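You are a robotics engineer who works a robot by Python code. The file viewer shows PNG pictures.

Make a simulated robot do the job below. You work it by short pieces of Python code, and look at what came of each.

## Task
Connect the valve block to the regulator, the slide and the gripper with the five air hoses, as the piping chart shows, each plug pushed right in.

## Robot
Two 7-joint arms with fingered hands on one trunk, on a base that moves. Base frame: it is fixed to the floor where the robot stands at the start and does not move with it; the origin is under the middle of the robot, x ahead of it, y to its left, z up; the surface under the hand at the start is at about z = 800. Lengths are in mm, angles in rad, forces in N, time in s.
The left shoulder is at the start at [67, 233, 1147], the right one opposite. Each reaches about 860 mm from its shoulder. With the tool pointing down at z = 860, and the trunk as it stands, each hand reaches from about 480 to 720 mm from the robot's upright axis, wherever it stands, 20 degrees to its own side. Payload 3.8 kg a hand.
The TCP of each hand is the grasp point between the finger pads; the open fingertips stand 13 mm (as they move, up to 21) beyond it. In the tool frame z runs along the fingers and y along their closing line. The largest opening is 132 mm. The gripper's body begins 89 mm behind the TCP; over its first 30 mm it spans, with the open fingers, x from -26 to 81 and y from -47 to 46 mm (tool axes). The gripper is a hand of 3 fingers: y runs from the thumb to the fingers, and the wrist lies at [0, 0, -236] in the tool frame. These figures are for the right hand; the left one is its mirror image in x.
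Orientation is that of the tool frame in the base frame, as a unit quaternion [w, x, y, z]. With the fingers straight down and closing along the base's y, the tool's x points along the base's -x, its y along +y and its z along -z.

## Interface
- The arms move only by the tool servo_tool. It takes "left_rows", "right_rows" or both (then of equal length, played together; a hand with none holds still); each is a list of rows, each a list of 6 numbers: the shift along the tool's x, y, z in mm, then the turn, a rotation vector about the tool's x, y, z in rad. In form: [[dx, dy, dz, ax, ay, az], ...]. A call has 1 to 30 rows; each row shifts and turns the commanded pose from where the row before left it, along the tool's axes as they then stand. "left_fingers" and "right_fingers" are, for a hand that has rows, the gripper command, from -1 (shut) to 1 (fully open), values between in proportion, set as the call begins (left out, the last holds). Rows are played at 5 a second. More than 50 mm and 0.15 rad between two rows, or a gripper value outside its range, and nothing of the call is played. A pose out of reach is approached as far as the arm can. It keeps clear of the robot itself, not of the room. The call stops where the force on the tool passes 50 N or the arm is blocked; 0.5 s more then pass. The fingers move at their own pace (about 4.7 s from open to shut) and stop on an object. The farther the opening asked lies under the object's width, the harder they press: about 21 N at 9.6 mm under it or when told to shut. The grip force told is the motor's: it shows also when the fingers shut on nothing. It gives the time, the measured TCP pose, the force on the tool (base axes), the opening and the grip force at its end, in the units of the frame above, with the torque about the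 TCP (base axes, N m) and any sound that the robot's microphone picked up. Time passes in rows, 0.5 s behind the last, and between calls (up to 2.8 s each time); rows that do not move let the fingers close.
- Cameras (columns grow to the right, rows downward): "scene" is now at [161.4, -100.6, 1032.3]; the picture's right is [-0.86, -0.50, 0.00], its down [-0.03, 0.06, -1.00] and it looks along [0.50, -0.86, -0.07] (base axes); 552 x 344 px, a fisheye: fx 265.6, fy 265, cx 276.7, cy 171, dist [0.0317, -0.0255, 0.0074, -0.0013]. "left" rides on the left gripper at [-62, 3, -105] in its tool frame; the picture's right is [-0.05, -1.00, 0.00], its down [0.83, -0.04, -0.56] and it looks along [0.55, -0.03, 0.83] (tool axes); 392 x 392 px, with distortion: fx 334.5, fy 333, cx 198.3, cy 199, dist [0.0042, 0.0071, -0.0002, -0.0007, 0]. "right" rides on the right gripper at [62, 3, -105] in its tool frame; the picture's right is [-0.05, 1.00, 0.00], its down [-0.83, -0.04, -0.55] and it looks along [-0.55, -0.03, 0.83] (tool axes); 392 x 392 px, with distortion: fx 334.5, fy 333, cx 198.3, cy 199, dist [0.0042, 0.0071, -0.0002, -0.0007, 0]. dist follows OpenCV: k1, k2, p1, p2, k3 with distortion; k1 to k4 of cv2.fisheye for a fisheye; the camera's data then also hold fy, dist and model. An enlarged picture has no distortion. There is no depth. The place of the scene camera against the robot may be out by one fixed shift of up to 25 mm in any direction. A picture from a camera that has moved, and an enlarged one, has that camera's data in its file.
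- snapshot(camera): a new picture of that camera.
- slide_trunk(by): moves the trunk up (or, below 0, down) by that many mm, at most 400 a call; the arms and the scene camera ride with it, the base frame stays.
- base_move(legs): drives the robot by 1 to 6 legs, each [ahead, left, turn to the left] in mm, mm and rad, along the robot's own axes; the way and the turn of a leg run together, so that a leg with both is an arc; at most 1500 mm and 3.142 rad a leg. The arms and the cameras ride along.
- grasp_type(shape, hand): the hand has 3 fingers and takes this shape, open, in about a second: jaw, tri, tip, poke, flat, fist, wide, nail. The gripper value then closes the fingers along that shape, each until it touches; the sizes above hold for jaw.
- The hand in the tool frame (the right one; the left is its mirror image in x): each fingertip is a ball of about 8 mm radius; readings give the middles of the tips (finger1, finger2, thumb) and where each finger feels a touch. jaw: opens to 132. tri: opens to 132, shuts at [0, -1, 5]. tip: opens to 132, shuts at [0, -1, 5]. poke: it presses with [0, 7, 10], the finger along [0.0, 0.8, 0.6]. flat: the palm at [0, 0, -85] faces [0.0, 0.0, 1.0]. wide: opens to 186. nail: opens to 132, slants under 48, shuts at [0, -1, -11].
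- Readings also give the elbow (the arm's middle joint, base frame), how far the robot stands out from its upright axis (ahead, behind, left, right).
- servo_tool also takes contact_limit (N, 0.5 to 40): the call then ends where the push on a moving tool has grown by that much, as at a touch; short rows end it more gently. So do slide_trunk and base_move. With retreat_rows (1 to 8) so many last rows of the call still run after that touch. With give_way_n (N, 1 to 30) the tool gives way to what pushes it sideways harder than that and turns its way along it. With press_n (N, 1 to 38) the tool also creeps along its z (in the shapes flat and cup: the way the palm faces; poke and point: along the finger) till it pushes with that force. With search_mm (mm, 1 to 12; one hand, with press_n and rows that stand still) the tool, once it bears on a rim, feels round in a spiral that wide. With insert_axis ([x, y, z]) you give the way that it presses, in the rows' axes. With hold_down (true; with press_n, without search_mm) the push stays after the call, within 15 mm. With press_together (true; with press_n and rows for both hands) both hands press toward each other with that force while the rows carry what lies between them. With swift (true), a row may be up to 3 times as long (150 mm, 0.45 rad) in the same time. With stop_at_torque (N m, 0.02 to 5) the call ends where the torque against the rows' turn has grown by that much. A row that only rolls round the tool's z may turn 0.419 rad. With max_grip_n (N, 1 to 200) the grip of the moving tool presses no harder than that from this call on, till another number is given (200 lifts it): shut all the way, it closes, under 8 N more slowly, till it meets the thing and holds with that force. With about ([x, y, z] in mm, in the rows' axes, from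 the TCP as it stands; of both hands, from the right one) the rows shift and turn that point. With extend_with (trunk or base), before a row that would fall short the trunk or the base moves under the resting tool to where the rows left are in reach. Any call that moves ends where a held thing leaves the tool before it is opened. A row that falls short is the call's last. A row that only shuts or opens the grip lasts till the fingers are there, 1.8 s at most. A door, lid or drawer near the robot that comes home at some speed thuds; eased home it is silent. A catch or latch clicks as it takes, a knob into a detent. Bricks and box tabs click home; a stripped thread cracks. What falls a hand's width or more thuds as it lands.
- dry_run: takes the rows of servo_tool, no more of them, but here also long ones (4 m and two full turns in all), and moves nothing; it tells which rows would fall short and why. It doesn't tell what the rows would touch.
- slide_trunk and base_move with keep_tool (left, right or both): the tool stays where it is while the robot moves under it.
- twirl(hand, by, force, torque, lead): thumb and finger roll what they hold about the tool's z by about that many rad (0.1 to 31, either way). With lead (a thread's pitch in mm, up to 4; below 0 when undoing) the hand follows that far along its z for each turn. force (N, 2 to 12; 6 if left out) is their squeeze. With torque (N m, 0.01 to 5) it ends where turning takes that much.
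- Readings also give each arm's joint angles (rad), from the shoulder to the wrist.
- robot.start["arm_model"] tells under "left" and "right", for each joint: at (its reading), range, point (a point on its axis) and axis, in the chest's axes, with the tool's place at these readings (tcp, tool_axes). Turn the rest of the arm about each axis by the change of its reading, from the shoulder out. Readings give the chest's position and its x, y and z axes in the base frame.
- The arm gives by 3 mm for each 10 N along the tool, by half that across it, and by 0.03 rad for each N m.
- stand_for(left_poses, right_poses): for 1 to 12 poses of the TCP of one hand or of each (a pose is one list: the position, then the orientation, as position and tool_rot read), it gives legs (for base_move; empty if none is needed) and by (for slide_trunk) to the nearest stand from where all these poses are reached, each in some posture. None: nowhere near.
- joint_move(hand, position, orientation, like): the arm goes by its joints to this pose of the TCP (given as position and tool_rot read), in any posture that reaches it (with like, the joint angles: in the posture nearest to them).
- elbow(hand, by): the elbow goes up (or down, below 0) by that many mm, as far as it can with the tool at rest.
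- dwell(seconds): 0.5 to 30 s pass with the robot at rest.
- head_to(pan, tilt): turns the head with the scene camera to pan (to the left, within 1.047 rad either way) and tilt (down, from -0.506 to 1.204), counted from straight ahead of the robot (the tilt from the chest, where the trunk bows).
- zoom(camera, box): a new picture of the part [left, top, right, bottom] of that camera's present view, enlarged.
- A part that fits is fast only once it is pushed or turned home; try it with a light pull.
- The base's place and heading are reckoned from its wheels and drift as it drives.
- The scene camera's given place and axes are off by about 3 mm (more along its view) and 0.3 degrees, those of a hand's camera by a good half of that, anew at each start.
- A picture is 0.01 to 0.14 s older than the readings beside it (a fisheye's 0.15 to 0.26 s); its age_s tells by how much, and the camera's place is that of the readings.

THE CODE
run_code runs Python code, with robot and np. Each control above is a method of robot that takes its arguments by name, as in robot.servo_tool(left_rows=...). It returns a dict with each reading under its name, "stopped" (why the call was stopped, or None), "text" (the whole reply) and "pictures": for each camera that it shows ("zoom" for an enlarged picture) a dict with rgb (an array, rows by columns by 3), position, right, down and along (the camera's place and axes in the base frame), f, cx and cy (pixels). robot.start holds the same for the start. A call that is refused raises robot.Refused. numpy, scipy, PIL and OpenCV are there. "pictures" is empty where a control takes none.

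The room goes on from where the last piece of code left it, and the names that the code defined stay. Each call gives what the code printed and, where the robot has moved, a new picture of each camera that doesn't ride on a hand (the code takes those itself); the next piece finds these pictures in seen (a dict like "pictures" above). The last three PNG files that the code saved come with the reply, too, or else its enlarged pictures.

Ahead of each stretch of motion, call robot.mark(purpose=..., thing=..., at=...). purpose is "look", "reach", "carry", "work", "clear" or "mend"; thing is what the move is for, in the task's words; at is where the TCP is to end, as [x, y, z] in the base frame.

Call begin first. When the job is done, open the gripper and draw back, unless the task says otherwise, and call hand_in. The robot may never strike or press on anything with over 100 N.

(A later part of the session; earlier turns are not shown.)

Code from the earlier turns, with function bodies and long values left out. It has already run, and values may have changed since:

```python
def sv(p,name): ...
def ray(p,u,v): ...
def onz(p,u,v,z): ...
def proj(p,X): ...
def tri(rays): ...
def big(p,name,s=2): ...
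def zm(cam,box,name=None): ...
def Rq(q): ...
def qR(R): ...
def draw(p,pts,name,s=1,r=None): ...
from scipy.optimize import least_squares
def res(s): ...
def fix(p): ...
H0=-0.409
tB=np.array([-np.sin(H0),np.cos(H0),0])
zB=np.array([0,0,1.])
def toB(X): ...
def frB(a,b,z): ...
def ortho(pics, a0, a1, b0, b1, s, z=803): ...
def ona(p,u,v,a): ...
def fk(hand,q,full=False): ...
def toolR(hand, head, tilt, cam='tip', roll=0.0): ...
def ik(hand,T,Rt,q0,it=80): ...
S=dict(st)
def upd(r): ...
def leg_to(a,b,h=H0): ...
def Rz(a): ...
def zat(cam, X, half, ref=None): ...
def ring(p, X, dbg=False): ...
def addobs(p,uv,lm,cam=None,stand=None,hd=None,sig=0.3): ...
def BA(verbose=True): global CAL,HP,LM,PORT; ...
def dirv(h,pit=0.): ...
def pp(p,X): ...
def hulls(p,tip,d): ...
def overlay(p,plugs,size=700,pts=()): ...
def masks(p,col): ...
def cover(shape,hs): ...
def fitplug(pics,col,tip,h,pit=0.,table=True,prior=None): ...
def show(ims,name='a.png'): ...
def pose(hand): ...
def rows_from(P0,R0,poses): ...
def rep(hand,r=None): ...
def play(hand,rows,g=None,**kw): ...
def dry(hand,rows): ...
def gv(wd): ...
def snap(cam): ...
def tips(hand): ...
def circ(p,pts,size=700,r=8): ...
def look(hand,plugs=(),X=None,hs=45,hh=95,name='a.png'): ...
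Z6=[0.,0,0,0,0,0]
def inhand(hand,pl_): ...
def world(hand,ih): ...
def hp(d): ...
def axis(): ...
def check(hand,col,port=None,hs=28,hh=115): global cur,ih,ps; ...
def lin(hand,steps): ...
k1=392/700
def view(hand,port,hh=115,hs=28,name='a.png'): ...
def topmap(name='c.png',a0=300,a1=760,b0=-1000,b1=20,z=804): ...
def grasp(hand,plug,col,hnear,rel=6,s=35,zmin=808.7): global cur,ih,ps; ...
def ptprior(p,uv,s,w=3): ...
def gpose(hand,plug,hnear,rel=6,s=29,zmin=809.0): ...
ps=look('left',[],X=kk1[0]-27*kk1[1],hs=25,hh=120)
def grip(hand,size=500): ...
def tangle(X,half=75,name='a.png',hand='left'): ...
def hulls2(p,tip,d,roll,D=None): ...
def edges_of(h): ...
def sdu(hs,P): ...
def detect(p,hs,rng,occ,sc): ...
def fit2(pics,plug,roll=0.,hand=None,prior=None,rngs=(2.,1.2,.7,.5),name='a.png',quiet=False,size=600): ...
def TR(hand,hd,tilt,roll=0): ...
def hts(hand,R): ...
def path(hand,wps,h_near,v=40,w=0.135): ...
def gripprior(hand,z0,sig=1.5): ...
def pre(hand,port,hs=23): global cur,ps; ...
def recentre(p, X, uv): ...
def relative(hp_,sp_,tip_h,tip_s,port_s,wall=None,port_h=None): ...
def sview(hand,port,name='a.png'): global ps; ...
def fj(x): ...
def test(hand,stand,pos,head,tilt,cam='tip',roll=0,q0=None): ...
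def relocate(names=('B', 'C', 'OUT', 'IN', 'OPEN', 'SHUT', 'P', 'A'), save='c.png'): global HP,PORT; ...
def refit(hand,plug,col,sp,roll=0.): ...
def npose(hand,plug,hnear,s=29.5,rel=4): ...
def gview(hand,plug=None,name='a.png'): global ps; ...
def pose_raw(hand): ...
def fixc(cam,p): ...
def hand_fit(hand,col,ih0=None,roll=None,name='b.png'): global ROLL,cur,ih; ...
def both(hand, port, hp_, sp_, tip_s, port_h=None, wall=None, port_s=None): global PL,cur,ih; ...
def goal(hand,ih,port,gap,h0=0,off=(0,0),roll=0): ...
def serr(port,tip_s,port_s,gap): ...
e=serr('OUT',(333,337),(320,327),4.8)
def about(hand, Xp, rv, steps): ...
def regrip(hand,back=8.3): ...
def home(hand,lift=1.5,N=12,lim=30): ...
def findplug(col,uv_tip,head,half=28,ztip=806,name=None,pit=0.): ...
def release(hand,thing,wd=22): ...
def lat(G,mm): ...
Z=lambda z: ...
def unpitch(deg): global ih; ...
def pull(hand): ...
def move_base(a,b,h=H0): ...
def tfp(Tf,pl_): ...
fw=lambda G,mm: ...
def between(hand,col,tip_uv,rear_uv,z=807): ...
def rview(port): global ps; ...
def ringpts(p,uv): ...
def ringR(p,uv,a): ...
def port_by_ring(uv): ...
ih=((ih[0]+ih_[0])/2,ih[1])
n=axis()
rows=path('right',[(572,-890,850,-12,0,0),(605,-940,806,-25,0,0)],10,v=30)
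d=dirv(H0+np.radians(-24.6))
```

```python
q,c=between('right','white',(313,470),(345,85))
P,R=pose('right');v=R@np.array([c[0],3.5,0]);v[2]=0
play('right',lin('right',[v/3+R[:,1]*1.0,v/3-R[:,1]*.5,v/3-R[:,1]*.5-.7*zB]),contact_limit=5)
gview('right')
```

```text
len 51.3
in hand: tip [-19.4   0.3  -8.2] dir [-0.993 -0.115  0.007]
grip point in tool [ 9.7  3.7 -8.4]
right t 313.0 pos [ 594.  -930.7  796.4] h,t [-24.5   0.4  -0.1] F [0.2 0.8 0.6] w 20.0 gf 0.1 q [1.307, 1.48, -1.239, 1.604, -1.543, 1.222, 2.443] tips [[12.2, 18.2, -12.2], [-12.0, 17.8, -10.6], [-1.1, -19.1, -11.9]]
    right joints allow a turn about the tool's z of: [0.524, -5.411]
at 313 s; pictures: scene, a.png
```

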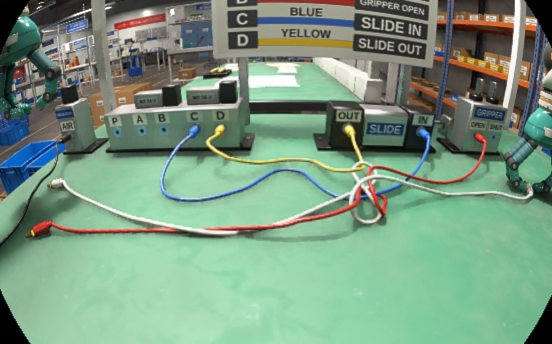

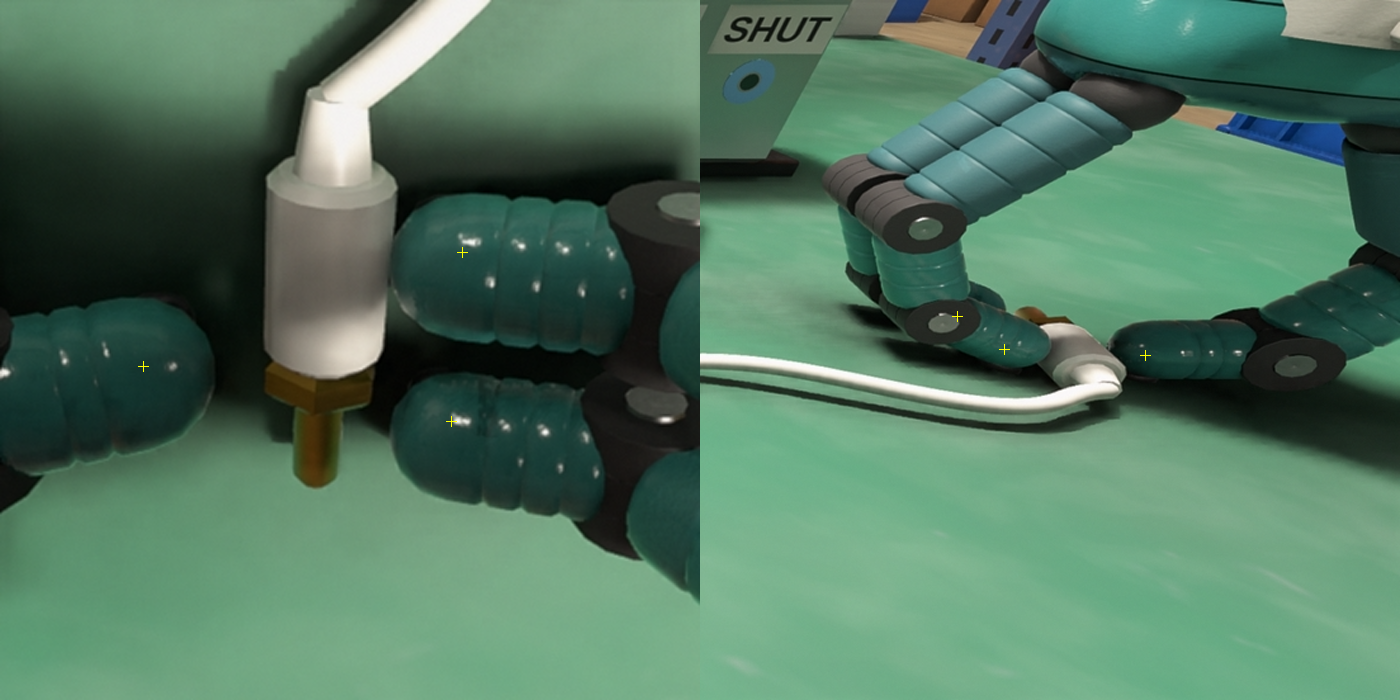

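```python
d=dirv(H0+np.radians(112))
play('right',lin('right',[6*d+.5*zB]+[6*d]*4),contact_limit=5)
gview('right')
```

```text
right t 314.7 pos [ 583.2 -904.   796.8] h,t [-24.7   0.5   0.1] F [-0.4 -0.7  0.7] w 20.0 gf 0.0 q [1.309, 1.478, -1.236, 1.703, -1.58, 1.225, 2.552] tips [[12.2, 18.2, -12.2], [-12.0, 17.8, -10.6], [-1.1, -19.1, -11.9]]
    right joints allow a turn about the tool's z of: [0.349, -5.411]
at 315 s; pictures: scene, a.png
```

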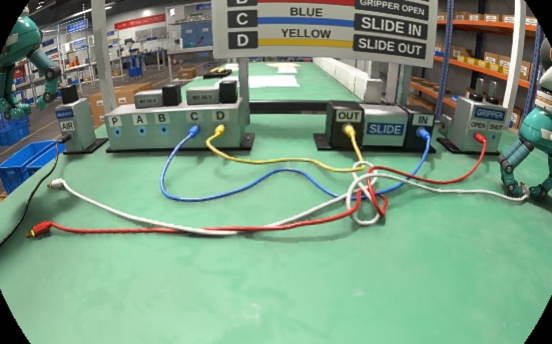

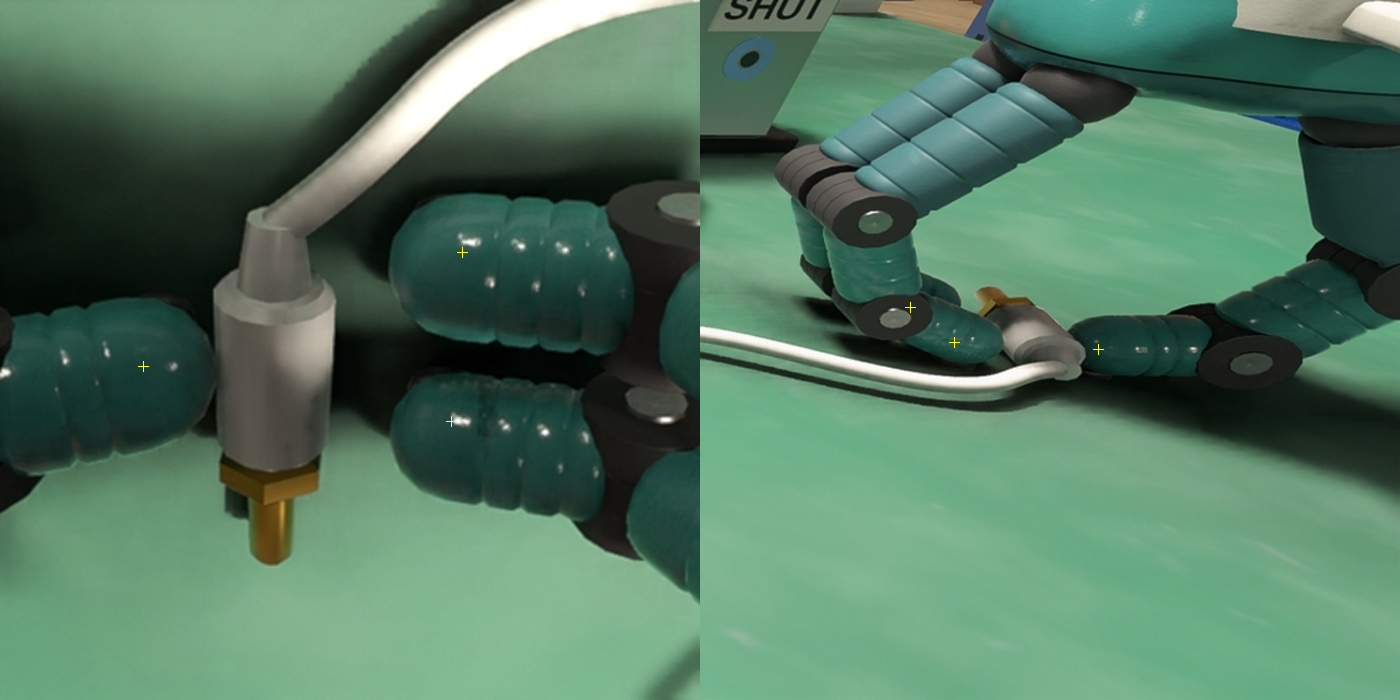

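```python
q,c=between('right','white',(271,560),(275,222))
P,R=pose('right');y=R[:,1].copy();x=R[:,0].copy();y[2]=x[2]=0
play('right',lin('right',[-2.5*y-1.0*x,-.5*y-2.6*x]))
gview('right',name='c.png')
play('right',[Z6]*3,-1,max_grip_n=11)
gview('right')
hand_fit('right','white',(np.array([-28,0,-13.]),np.array([-1,.02,-.02])))
```

```text
len 51.5
in hand: tip [-34.2  -6.4  -9.9] dir [-0.996 -0.083  0.008]
grip point in tool [ -5.   -3.9 -10.2]
right t 315.4 pos [ 584.9 -906.   798.5] h,t [-24.6   0.4  -0.1] F [ 0.3 -1.5 -0.1] w 20.0 gf 0.1 q [1.307, 1.478, -1.234, 1.686, -1.573, 1.225, 2.532] tips [[12.2, 18.2, -12.2], [-12.0, 17.8, -10.6], [-1.1, -19.1, -11.9]]
    right joints allow a turn about the tool's z of: [0.349, -5.411]
right t 316.9 pos [ 584.9 -905.9  798.4] h,t [-24.6   0.4  -0.1] F [ 0.2 -0.6 -0.9] w 9.6 gf 7.9 q [1.307, 1.478, -1.236, 1.686, -1.573, 1.225, 2.534] tips [[11.9, 11.3, -10.8], [-11.8, 12.5, -11.0], [-0.3, -14.1, -13.5]]
    left_mean force: [-0.04, -0.02, 0.1]
    right_mean force: [0.16, 0.0, 0.11]
    right_touch: [[10.3, 5.8, -10.1], [-10.6, 5.5, -10.0], [-0.2, -6.2, -10.3]]
    right joints allow a turn about the tool's z of: [0.349, -5.411]
in hand: tip [-27.2  -0.9 -14.4] dir [-1.     0.002 -0.021]
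fit 0.06 cam dev [ 0.7 -1.  -1.5]
at 317 s; pictures: scene, c.png, a.png, b.png
```

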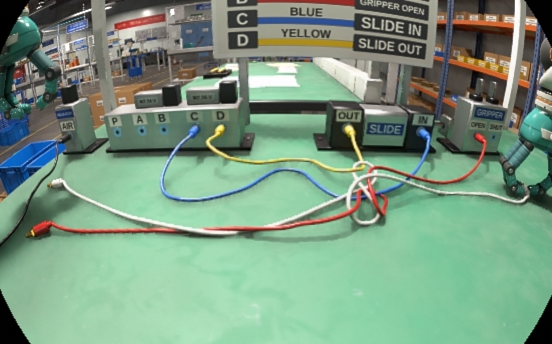

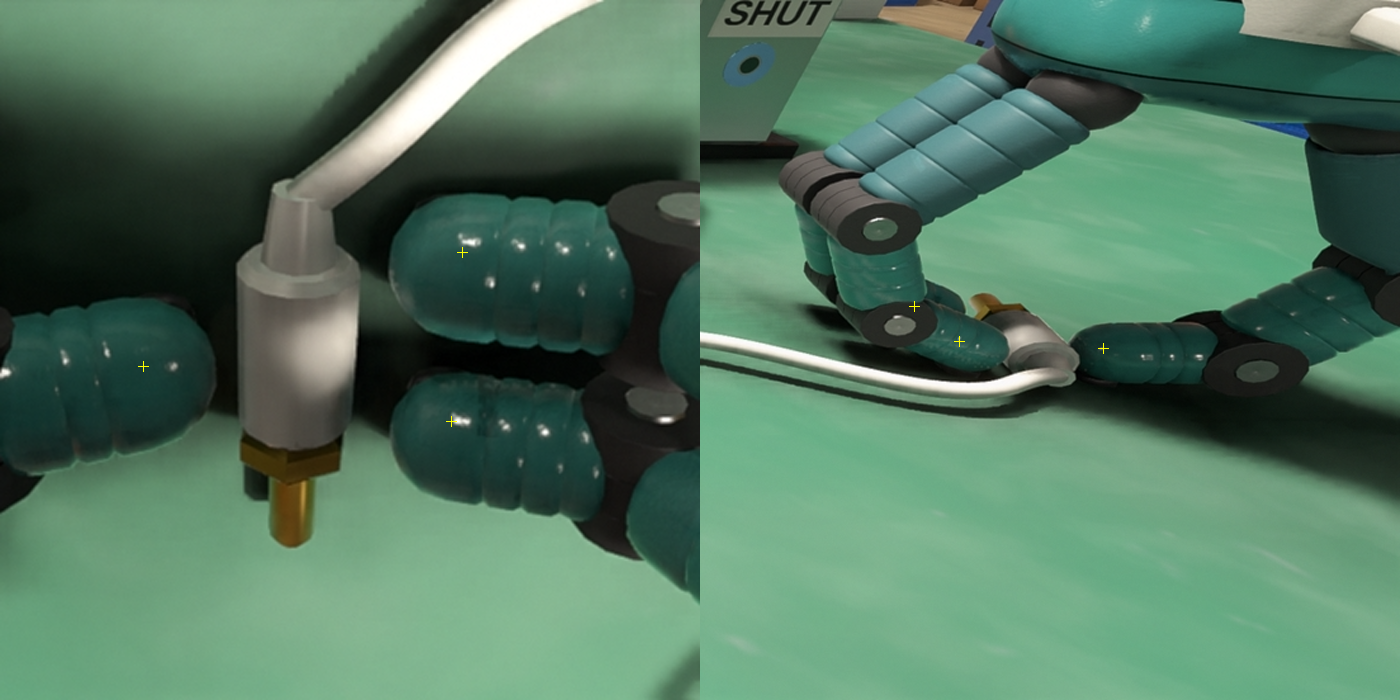

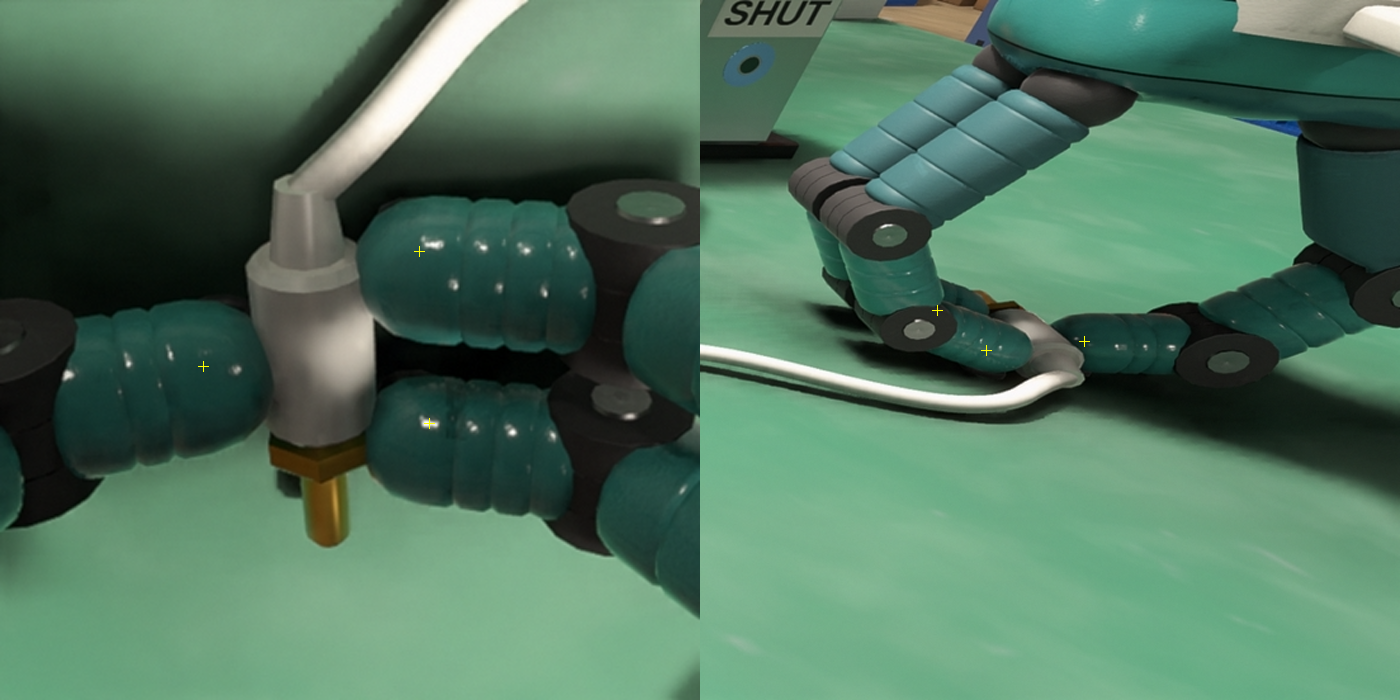

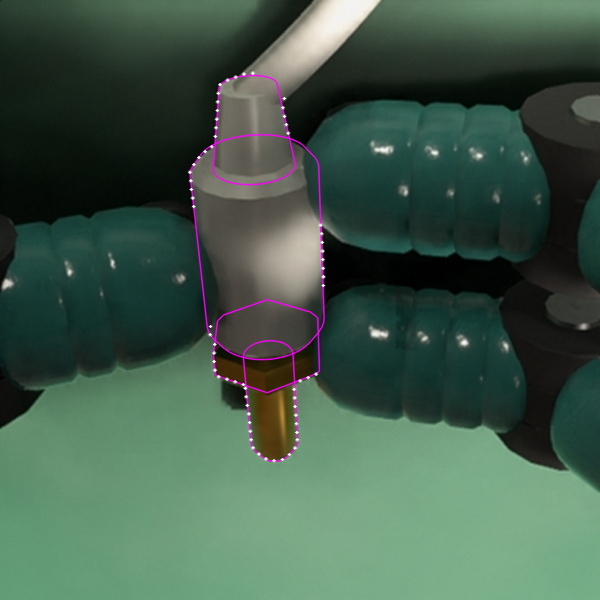

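```python
unpitch(-1.7)
Gp=goal('right',ih,'SHUT',16,roll=12);print(Gp)
robot.mark(purpose='carry',thing='white hose plug to GRIPPER SHUT',at=list(frB(*Gp[:3])))
rows=path('right',[(588,-908,810,-23,0,1),(640,-938,835,-6,Gp[4],9),Gp],-25,v=22)
dry('right',rows)
play('right',rows)
hand_fit('right','white',ih);unpitch(-1.7)
rview('SHUT')
```

```text
[ 684.626 -938.889  832.786   -0.464    0.475   12.   ]
7 every row is in reach
right fingertips at the last pose, as now bent (base frame): [[247.0, -1122.0, 845.0], [269.0, -1132.0, 845.0], [247.0, -1150.0, 842.0]]
right t 318.9 pos [ 684.9 -941.   831.5] h,t [-0.8  0.6 11.9] F [ 0.6  0.1 -0.4] w 8.8 gf 11.2 q [1.407, 1.239, -1.131, 0.988, -1.328, 1.393, 1.613] tips [[11.9, 11.3, -10.8], [-12.4, 11.9, -10.9], [0.0, -14.4, -11.7]]
    right_touch: [[12.0, 5.4, -9.7], [-10.5, 6.2, -9.9], [0.1, -7.5, -11.4]]
    right joints allow a turn about the tool's z of: [1.396, -4.538]
in hand: tip [-27.3  -1.2 -14.4] dir [-1.    -0.003 -0.024]
fit 0.094 cam dev [ 0.4 -0.2  1.1]
at 319 s; pictures: scene, b.png, a.png
```

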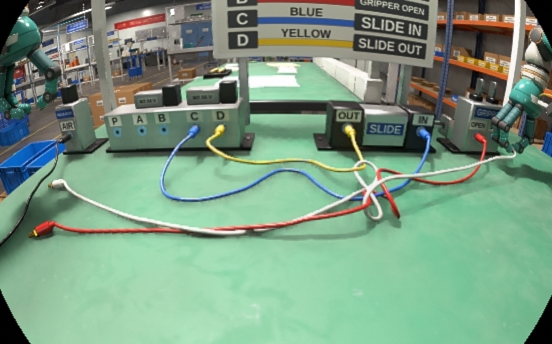

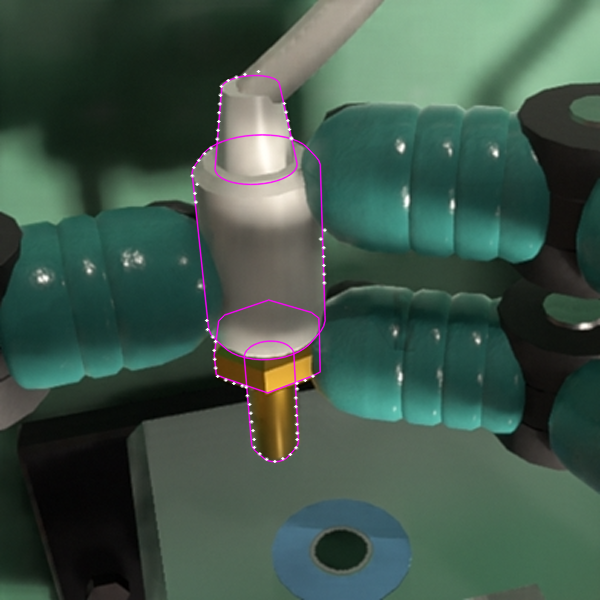

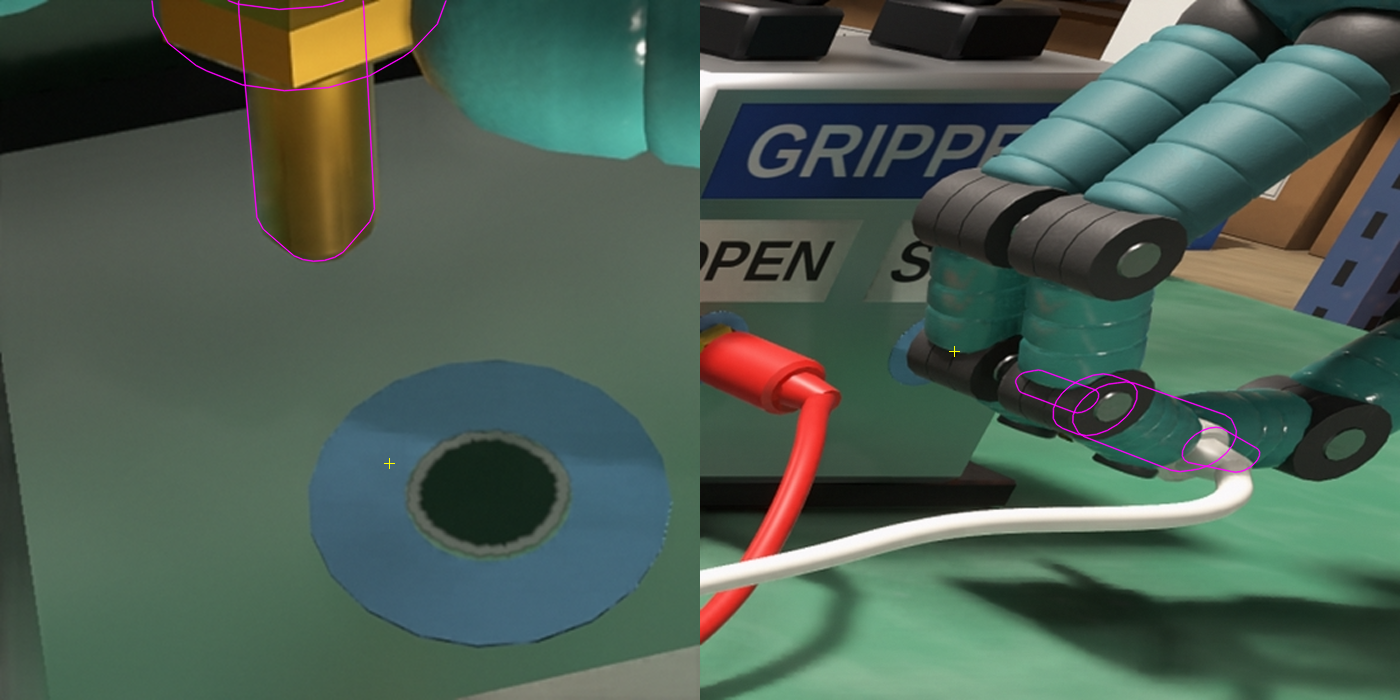

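```python
PL=port_by_ring((488,495))
print(toB(world('right',ih)[1]),toB(axis()))
```

```text
port [ 730.2 -938.2  848.2] tip-port [-18.2  -7.4  -2.6]
[ 1.    -0.018  0.005] [ 1.    -0.006  0.   ]
at 319 s; pictures: none, as the robot has not moved
```

```python
Gp=goal('right',ih,PL,2.2,roll=12);print(Gp)
robot.mark(purpose='work',thing='white hose plug into GRIPPER SHUT',at=list(frB(*Gp[:3])+10*axis()))
play('right',path('right',[Gp-np.r_[7,0,0,0,0,0],Gp],0,v=6),contact_limit=6)
rview('SHUT')
```

```text
[ 700.835 -933.877  834.233   -0.164    0.35    12.   ]
right t 320.3 pos [ 699.9 -933.3  834.3] h,t [-0.5  0.  12. ] F [ 1.   0.5 -0.4] w 8.8 gf 11.3 q [1.452, 1.171, -1.14, 0.883, -1.344, 1.429, 1.581] tips [[11.9, 11.3, -10.8], [-12.4, 11.9, -10.9], [0.0, -14.4, -11.7]]
    right_touch: [[11.4, 5.5, -10.0], [-9.5, 6.4, -10.4], [-0.4, -6.9, -10.6]]
    right joints allow a turn about the tool's z of: [1.396, -4.538]
at 320 s; pictures: scene, a.png
```

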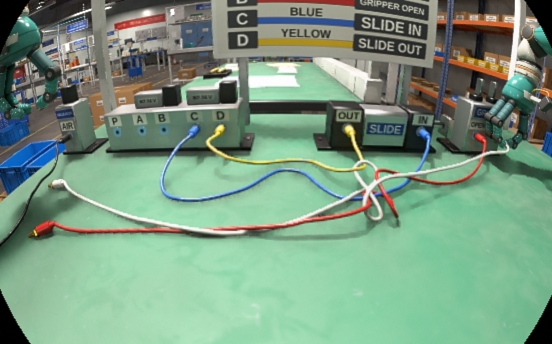

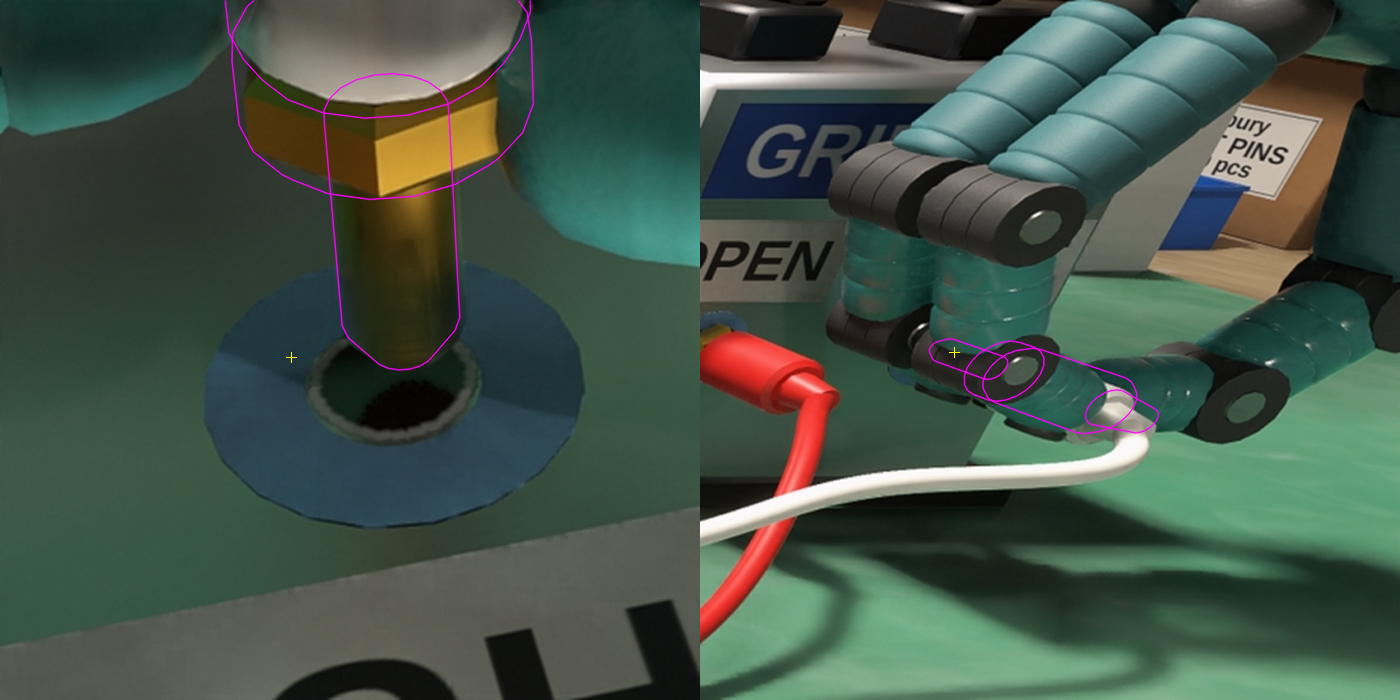

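```python
PL=port_by_ring((394,388));e=toB(world('right',ih)[0]-PL);n=axis()
if abs(e[1])<2 and abs(e[2])<2:
    play('right',lin('right',[-e[1]*tB+(0.6-e[2]*.7)*zB]+[1.8*n]*8),contact_limit=8)
    rview('SHUT')
```

```text
Traceback (most recent call last):
  File "code138", line 1, in <module>
    PL=port_by_ring((394,388));e=toB(world('right',ih)[0]-PL);n=axis()
  File "code111", line 3, in port_by_ring
    uv=(uv[0]*k1,uv[1]*k1);r0=ringR(ps[0],uv,725);r1_=ringR(ps[0],uv,737);w=(9.5-r0[2])/(r1_[2]-r0[2]);q=r0+(r1_-r0)*w;X=frB(725+12*w,q[0],q[1])
                              ~~~~~^^^^^^^^^^^^^^
  File "code100", line 5, in ringR
    X=np.array([toB(ona(p,*q,a)) for q in ringpts(p,uv)[::3]])[:,1:];so=least_squares(lambda x:np.linalg.norm(X-x[:2],axis=1)-x[2],np.r_[X.mean(0),9],loss='cauchy',f_scale=.1)
                                          ~~~~~~~^^^^^^
  File "code100", line 3, in ringpts
    cs,_=cv2.findContours(m,cv2.RETR_EXTERNAL,cv2.CHAIN_APPROX_NONE);return [c for c in cs if cv2.pointPolygonTest(c,(float(uv[0]),float(uv[1])),False)>0][0][:,0].astype(float)
                                                                            ~~~~~~~~~~~~~~~~~~~~~~~~~~~~~~~~~~~~~~~~~~~~~~~~~~~~~~~~~~~~~~~~~~~~~~~~~~~~~~^^^
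IndexError: list index out of range
at 320 s; pictures: none, as the robot has not moved
```

```python
pts_=np.array([(204.5,388),(584.5,385),(385,528),(257,300),(528,290),(240,475),(540,478)])*k1
def rr(a):
    X=np.array([toB(ona(ps[0],*q,a)) for q in pts_])[:,1:];return least_squares(lambda x:np.linalg.norm(X-x[:2],axis=1)-x[2],np.r_[X.mean(0),9]).x
r0,r1_=rr(725),rr(737);w=(9.5-r0[2])/(r1_[2]-r0[2]);q=r0+(r1_-r0)*w;PL=frB(725+12*w,q[0],q[1]);e=toB(world('right',ih)[0]-PL);print(toB(PL),e);n=axis()
if abs(e[1])<2 and abs(e[2])<2:
    play('right',lin('right',[-e[1]*tB+(0.6-e[2]*.5)*zB]+[1.8*n]*8),contact_limit=8)
    rview('SHUT')
```

```text
[ 729.338 -938.321  848.431] [-2.205  0.585 -0.257]
STOPPED stopped in row 9 (right hand): the force on the tool changed by as much as was asked; the commanded pose now lies on the row's line, as far along as the tool got
right t 322.8 pos [ 710.5 -933.8  836.1] h,t [ 0.1  0.5 11.8] F [-3.2  0.3 -0.5] w 8.8 gf 11.4 q [1.477, 1.124, -1.143, 0.787, -1.353, 1.443, 1.531] tips [[12.2, 11.2, -11.8], [-12.4, 11.9, -10.9], [0.0, -14.4, -11.7]]
    right_touch: [[11.3, 4.4, -10.4], [-10.9, 4.4, -10.8], [0.4, -7.9, -10.8]]
    right joints allow a turn about the tool's z of: [1.396, -4.538]
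    stopped in row 9 (right hand): the force on the tool changed by as much as was asked; the commanded pose now lies on the row's line, as far along as the tool got
at 323 s; pictures: scene, a.png
```

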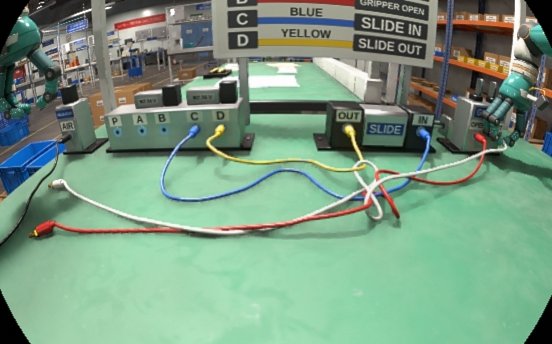

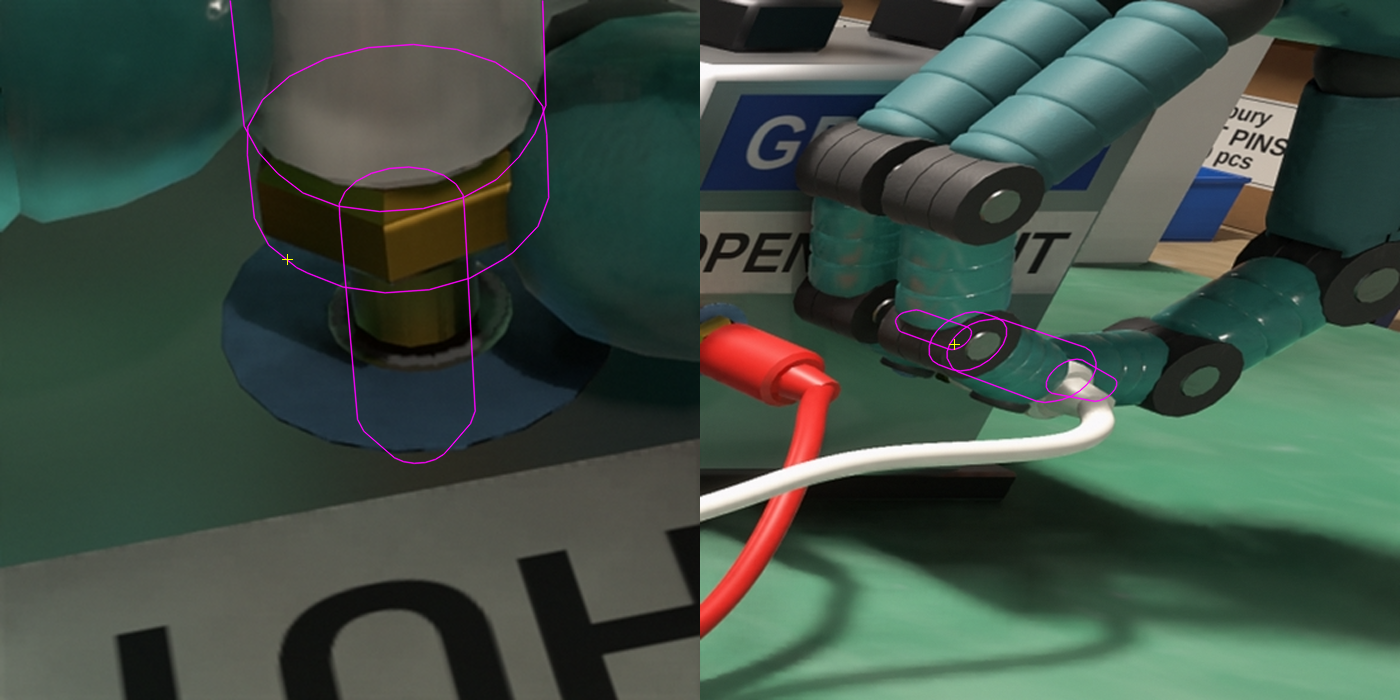

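```python
F=toB(S['right_wrist_force'])[0]
play('right',lin('right',[F*.3*n+.6*tB,0*n,0*n]),gv(15.5))
gview('right')
```

```text
right t 323.7 pos [ 710.9 -934.1  836.5] h,t [-0.1  0.3 11.9] F [-0.7 -1.3 -0.4] w 12.4 gf 0.0 q [1.477, 1.126, -1.143, 0.791, -1.353, 1.443, 1.534] tips [[12.5, 14.3, -11.2], [-11.2, 14.4, -11.4], [0.4, -17.3, -10.6]]
    left_mean force: [0.05, 0.0, 0.05]
    right_mean force: [-1.95, -0.03, 0.06]
    right_touch: [-, [-20.5, 48.6, -54.5], -]
    right joints allow a turn about the tool's z of: [1.396, -4.538]
at 324 s; pictures: scene, a.png
```

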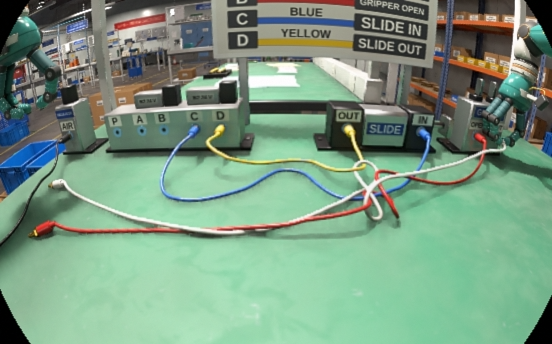

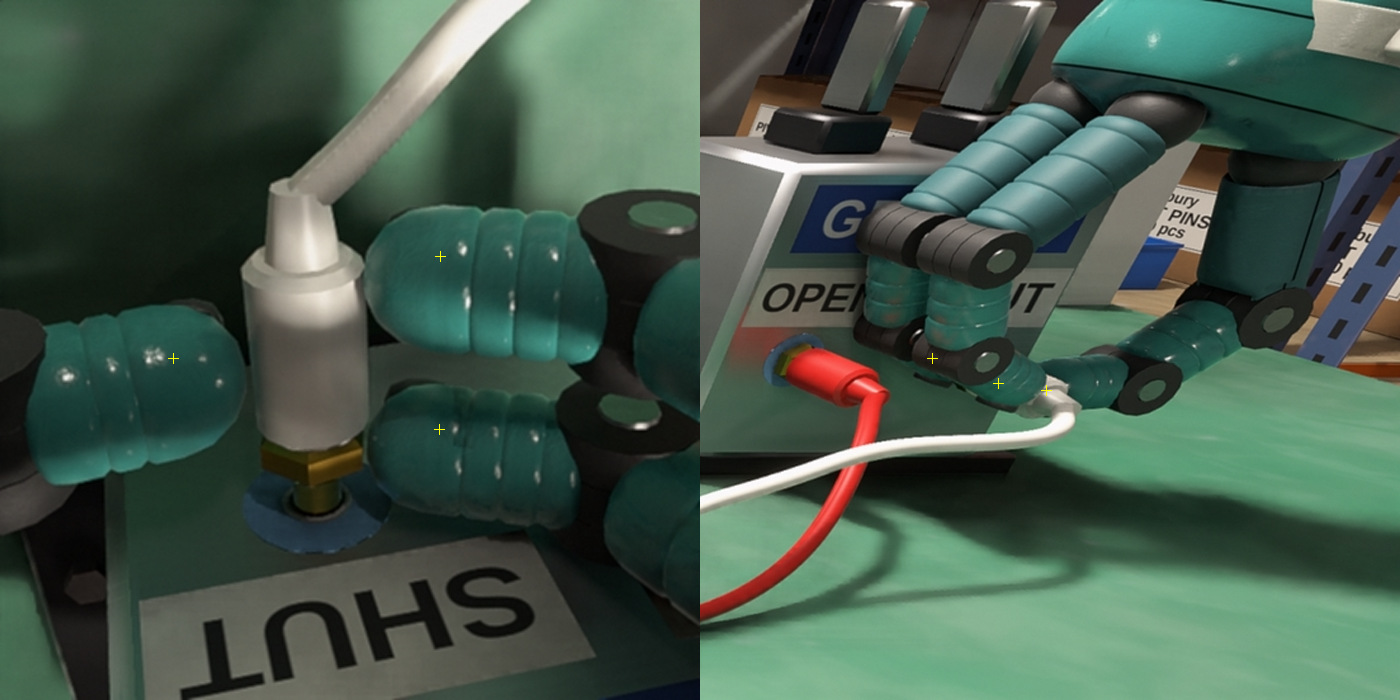

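```python
play('right',lin('right',[-3.3*n,-3.3*n,-3.3*n-.5*tB]))
play('right',[Z6]*2,-1,max_grip_n=16)
gview('right',name='b.png')
ok=home('right',lift=.4,N=11);print('snap',ok)
rview('SHUT')
```

```text
right t 324.7 pos [ 700.4 -934.3  834.2] h,t [-0.1  0.2 11.9] F [-0.4 -0.2  0. ] w 15.1 gf 0.1 q [1.454, 1.169, -1.138, 0.878, -1.346, 1.431, 1.574] tips [[11.8, 15.1, -11.2], [-12.3, 15.2, -11.7], [-0.1, -17.2, -10.7]]
    right joints allow a turn about the tool's z of: [1.396, -4.538]
right t 326.4 pos [ 700.3 -934.   835. ] h,t [-0.2  0.2 11.9] F [-0.9 -0.7 -0.1] w 6.2 gf 15.9 q [1.452, 1.171, -1.138, 0.878, -1.346, 1.429, 1.574] tips [[12.1, 8.8, -10.0], [-11.6, 12.1, -12.1], [0.7, -13.9, -12.6]]
    left_mean force: [0.15, 0.14, 0.16]
    right_mean force: [-0.09, 0.14, 0.49]
    right_touch: [-, [-12.6, 4.9, -11.2], [0.0, -8.0, -11.5]]
    right joints allow a turn about the tool's z of: [1.396, -4.538]
right t 329.2 pos [ 708.8 -935.3  836.4] h,t [-0.3 -0.2 11.8] F [-23.7   2.3   3.5] w 5.3 gf 16.4 q [1.489, 1.101, -1.147, 0.744, -1.356, 1.463, 1.517] tips [[11.9, 8.0, -9.6], [-11.5, 10.6, -11.5], [0.3, -13.3, -13.0]]
    right_touch: [[6.1, 5.0, -10.1], [-12.1, 6.1, -11.3], [0.0, -6.9, -10.7]]
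    right joints allow a turn about the tool's z of: [1.396, -4.363]
    heard: snap
snap True
at 329 s; pictures: scene, b.png, a.png
```

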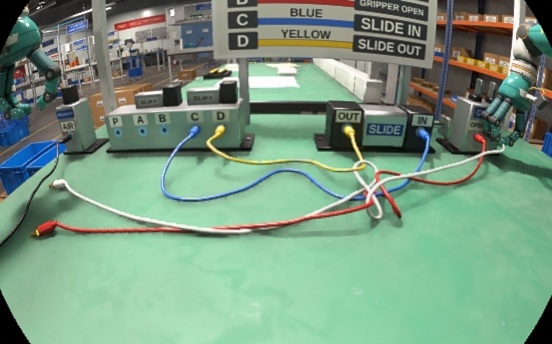

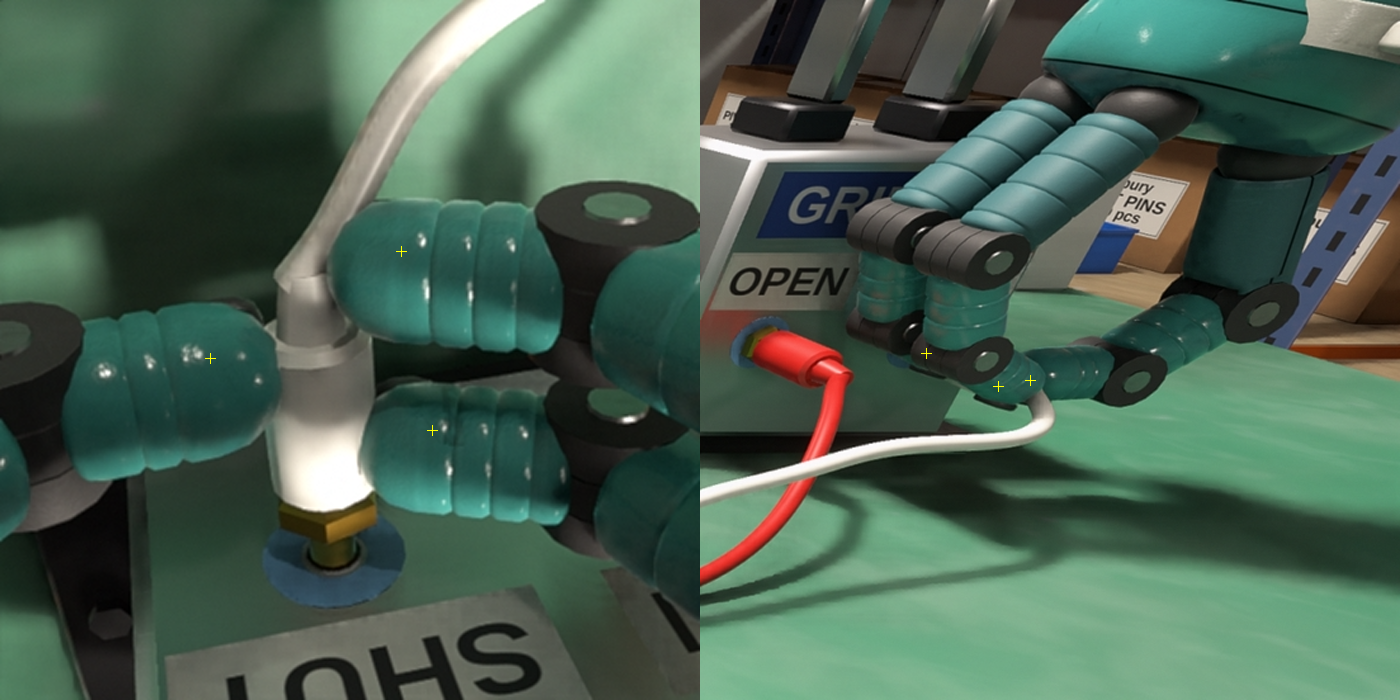

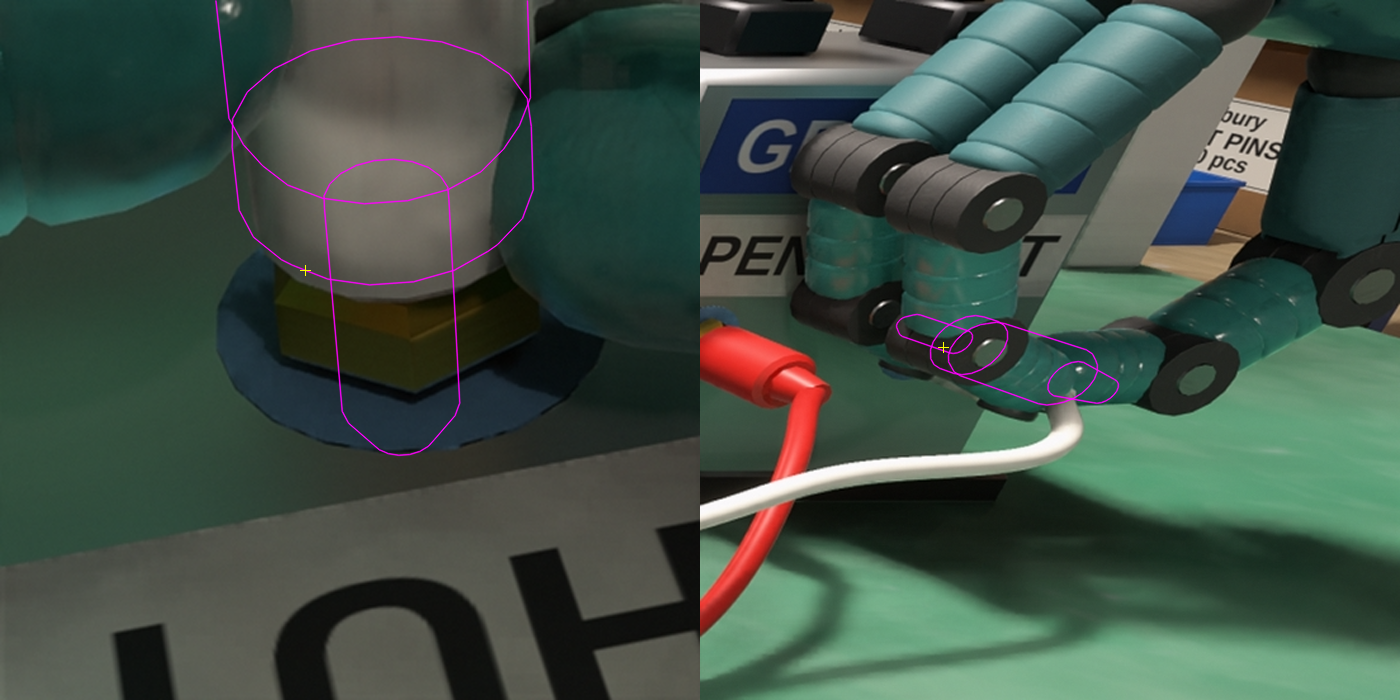

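```python
pull('right')
rview('SHUT')
r2,pr2,im1=findplug('red',(33,237),140,half=26)
w2,pw2,im2=findplug('white',(48,187),125,half=22)
for w in (r2,w2): print(toB(w[0]).round(1),toB(w[0]-29.5*w[1]).round(1),np.degrees(hp(w[1]))-[np.degrees(H0),0])
show([im1,im2],'b.png')
topmap()
```

```text
right t 330.2 pos [ 708.  -934.4  836.2] h,t [-0.2  0.1 12.3] F [ 4.9 -2.1  1.7] w 5.3 gf 15.6 q [1.47, 1.138, -1.138, 0.812, -1.347, 1.445, 1.543] tips [[11.9, 8.0, -9.6], [-11.5, 10.6, -11.5], [0.3, -13.3, -13.0]]
    right_touch: [[5.4, 4.7, -9.9], [-12.3, 4.4, -11.0], [0.0, -6.4, -11.1]]
    right joints allow a turn about the tool's z of: [1.396, -4.538]
pull 4.9 N; moved -0.8
plug tip [ 484.187 -174.909  805.049] head 122.5 pitch -7.6 score -649
plug tip [ 484.2 -175.3  805. ] head 120.4 pitch -9.5 med res 0.032 311
plug tip [ 605.787 -103.666  805.48 ] head 90.8 pitch -9.2 score -324
plug tip [ 605.9 -103.1  805.2] head 90.9 pitch -9.3 med res 0.018 216
[ 484.2 -175.3  805. ] [ 498.9 -200.4  809.9] [120.364  -9.475]
[ 605.9 -103.1  805.2] [ 606.4 -132.2  809.9] [90.855 -9.307]
at 330 s; pictures: scene, a.png, b.png, c.png
```

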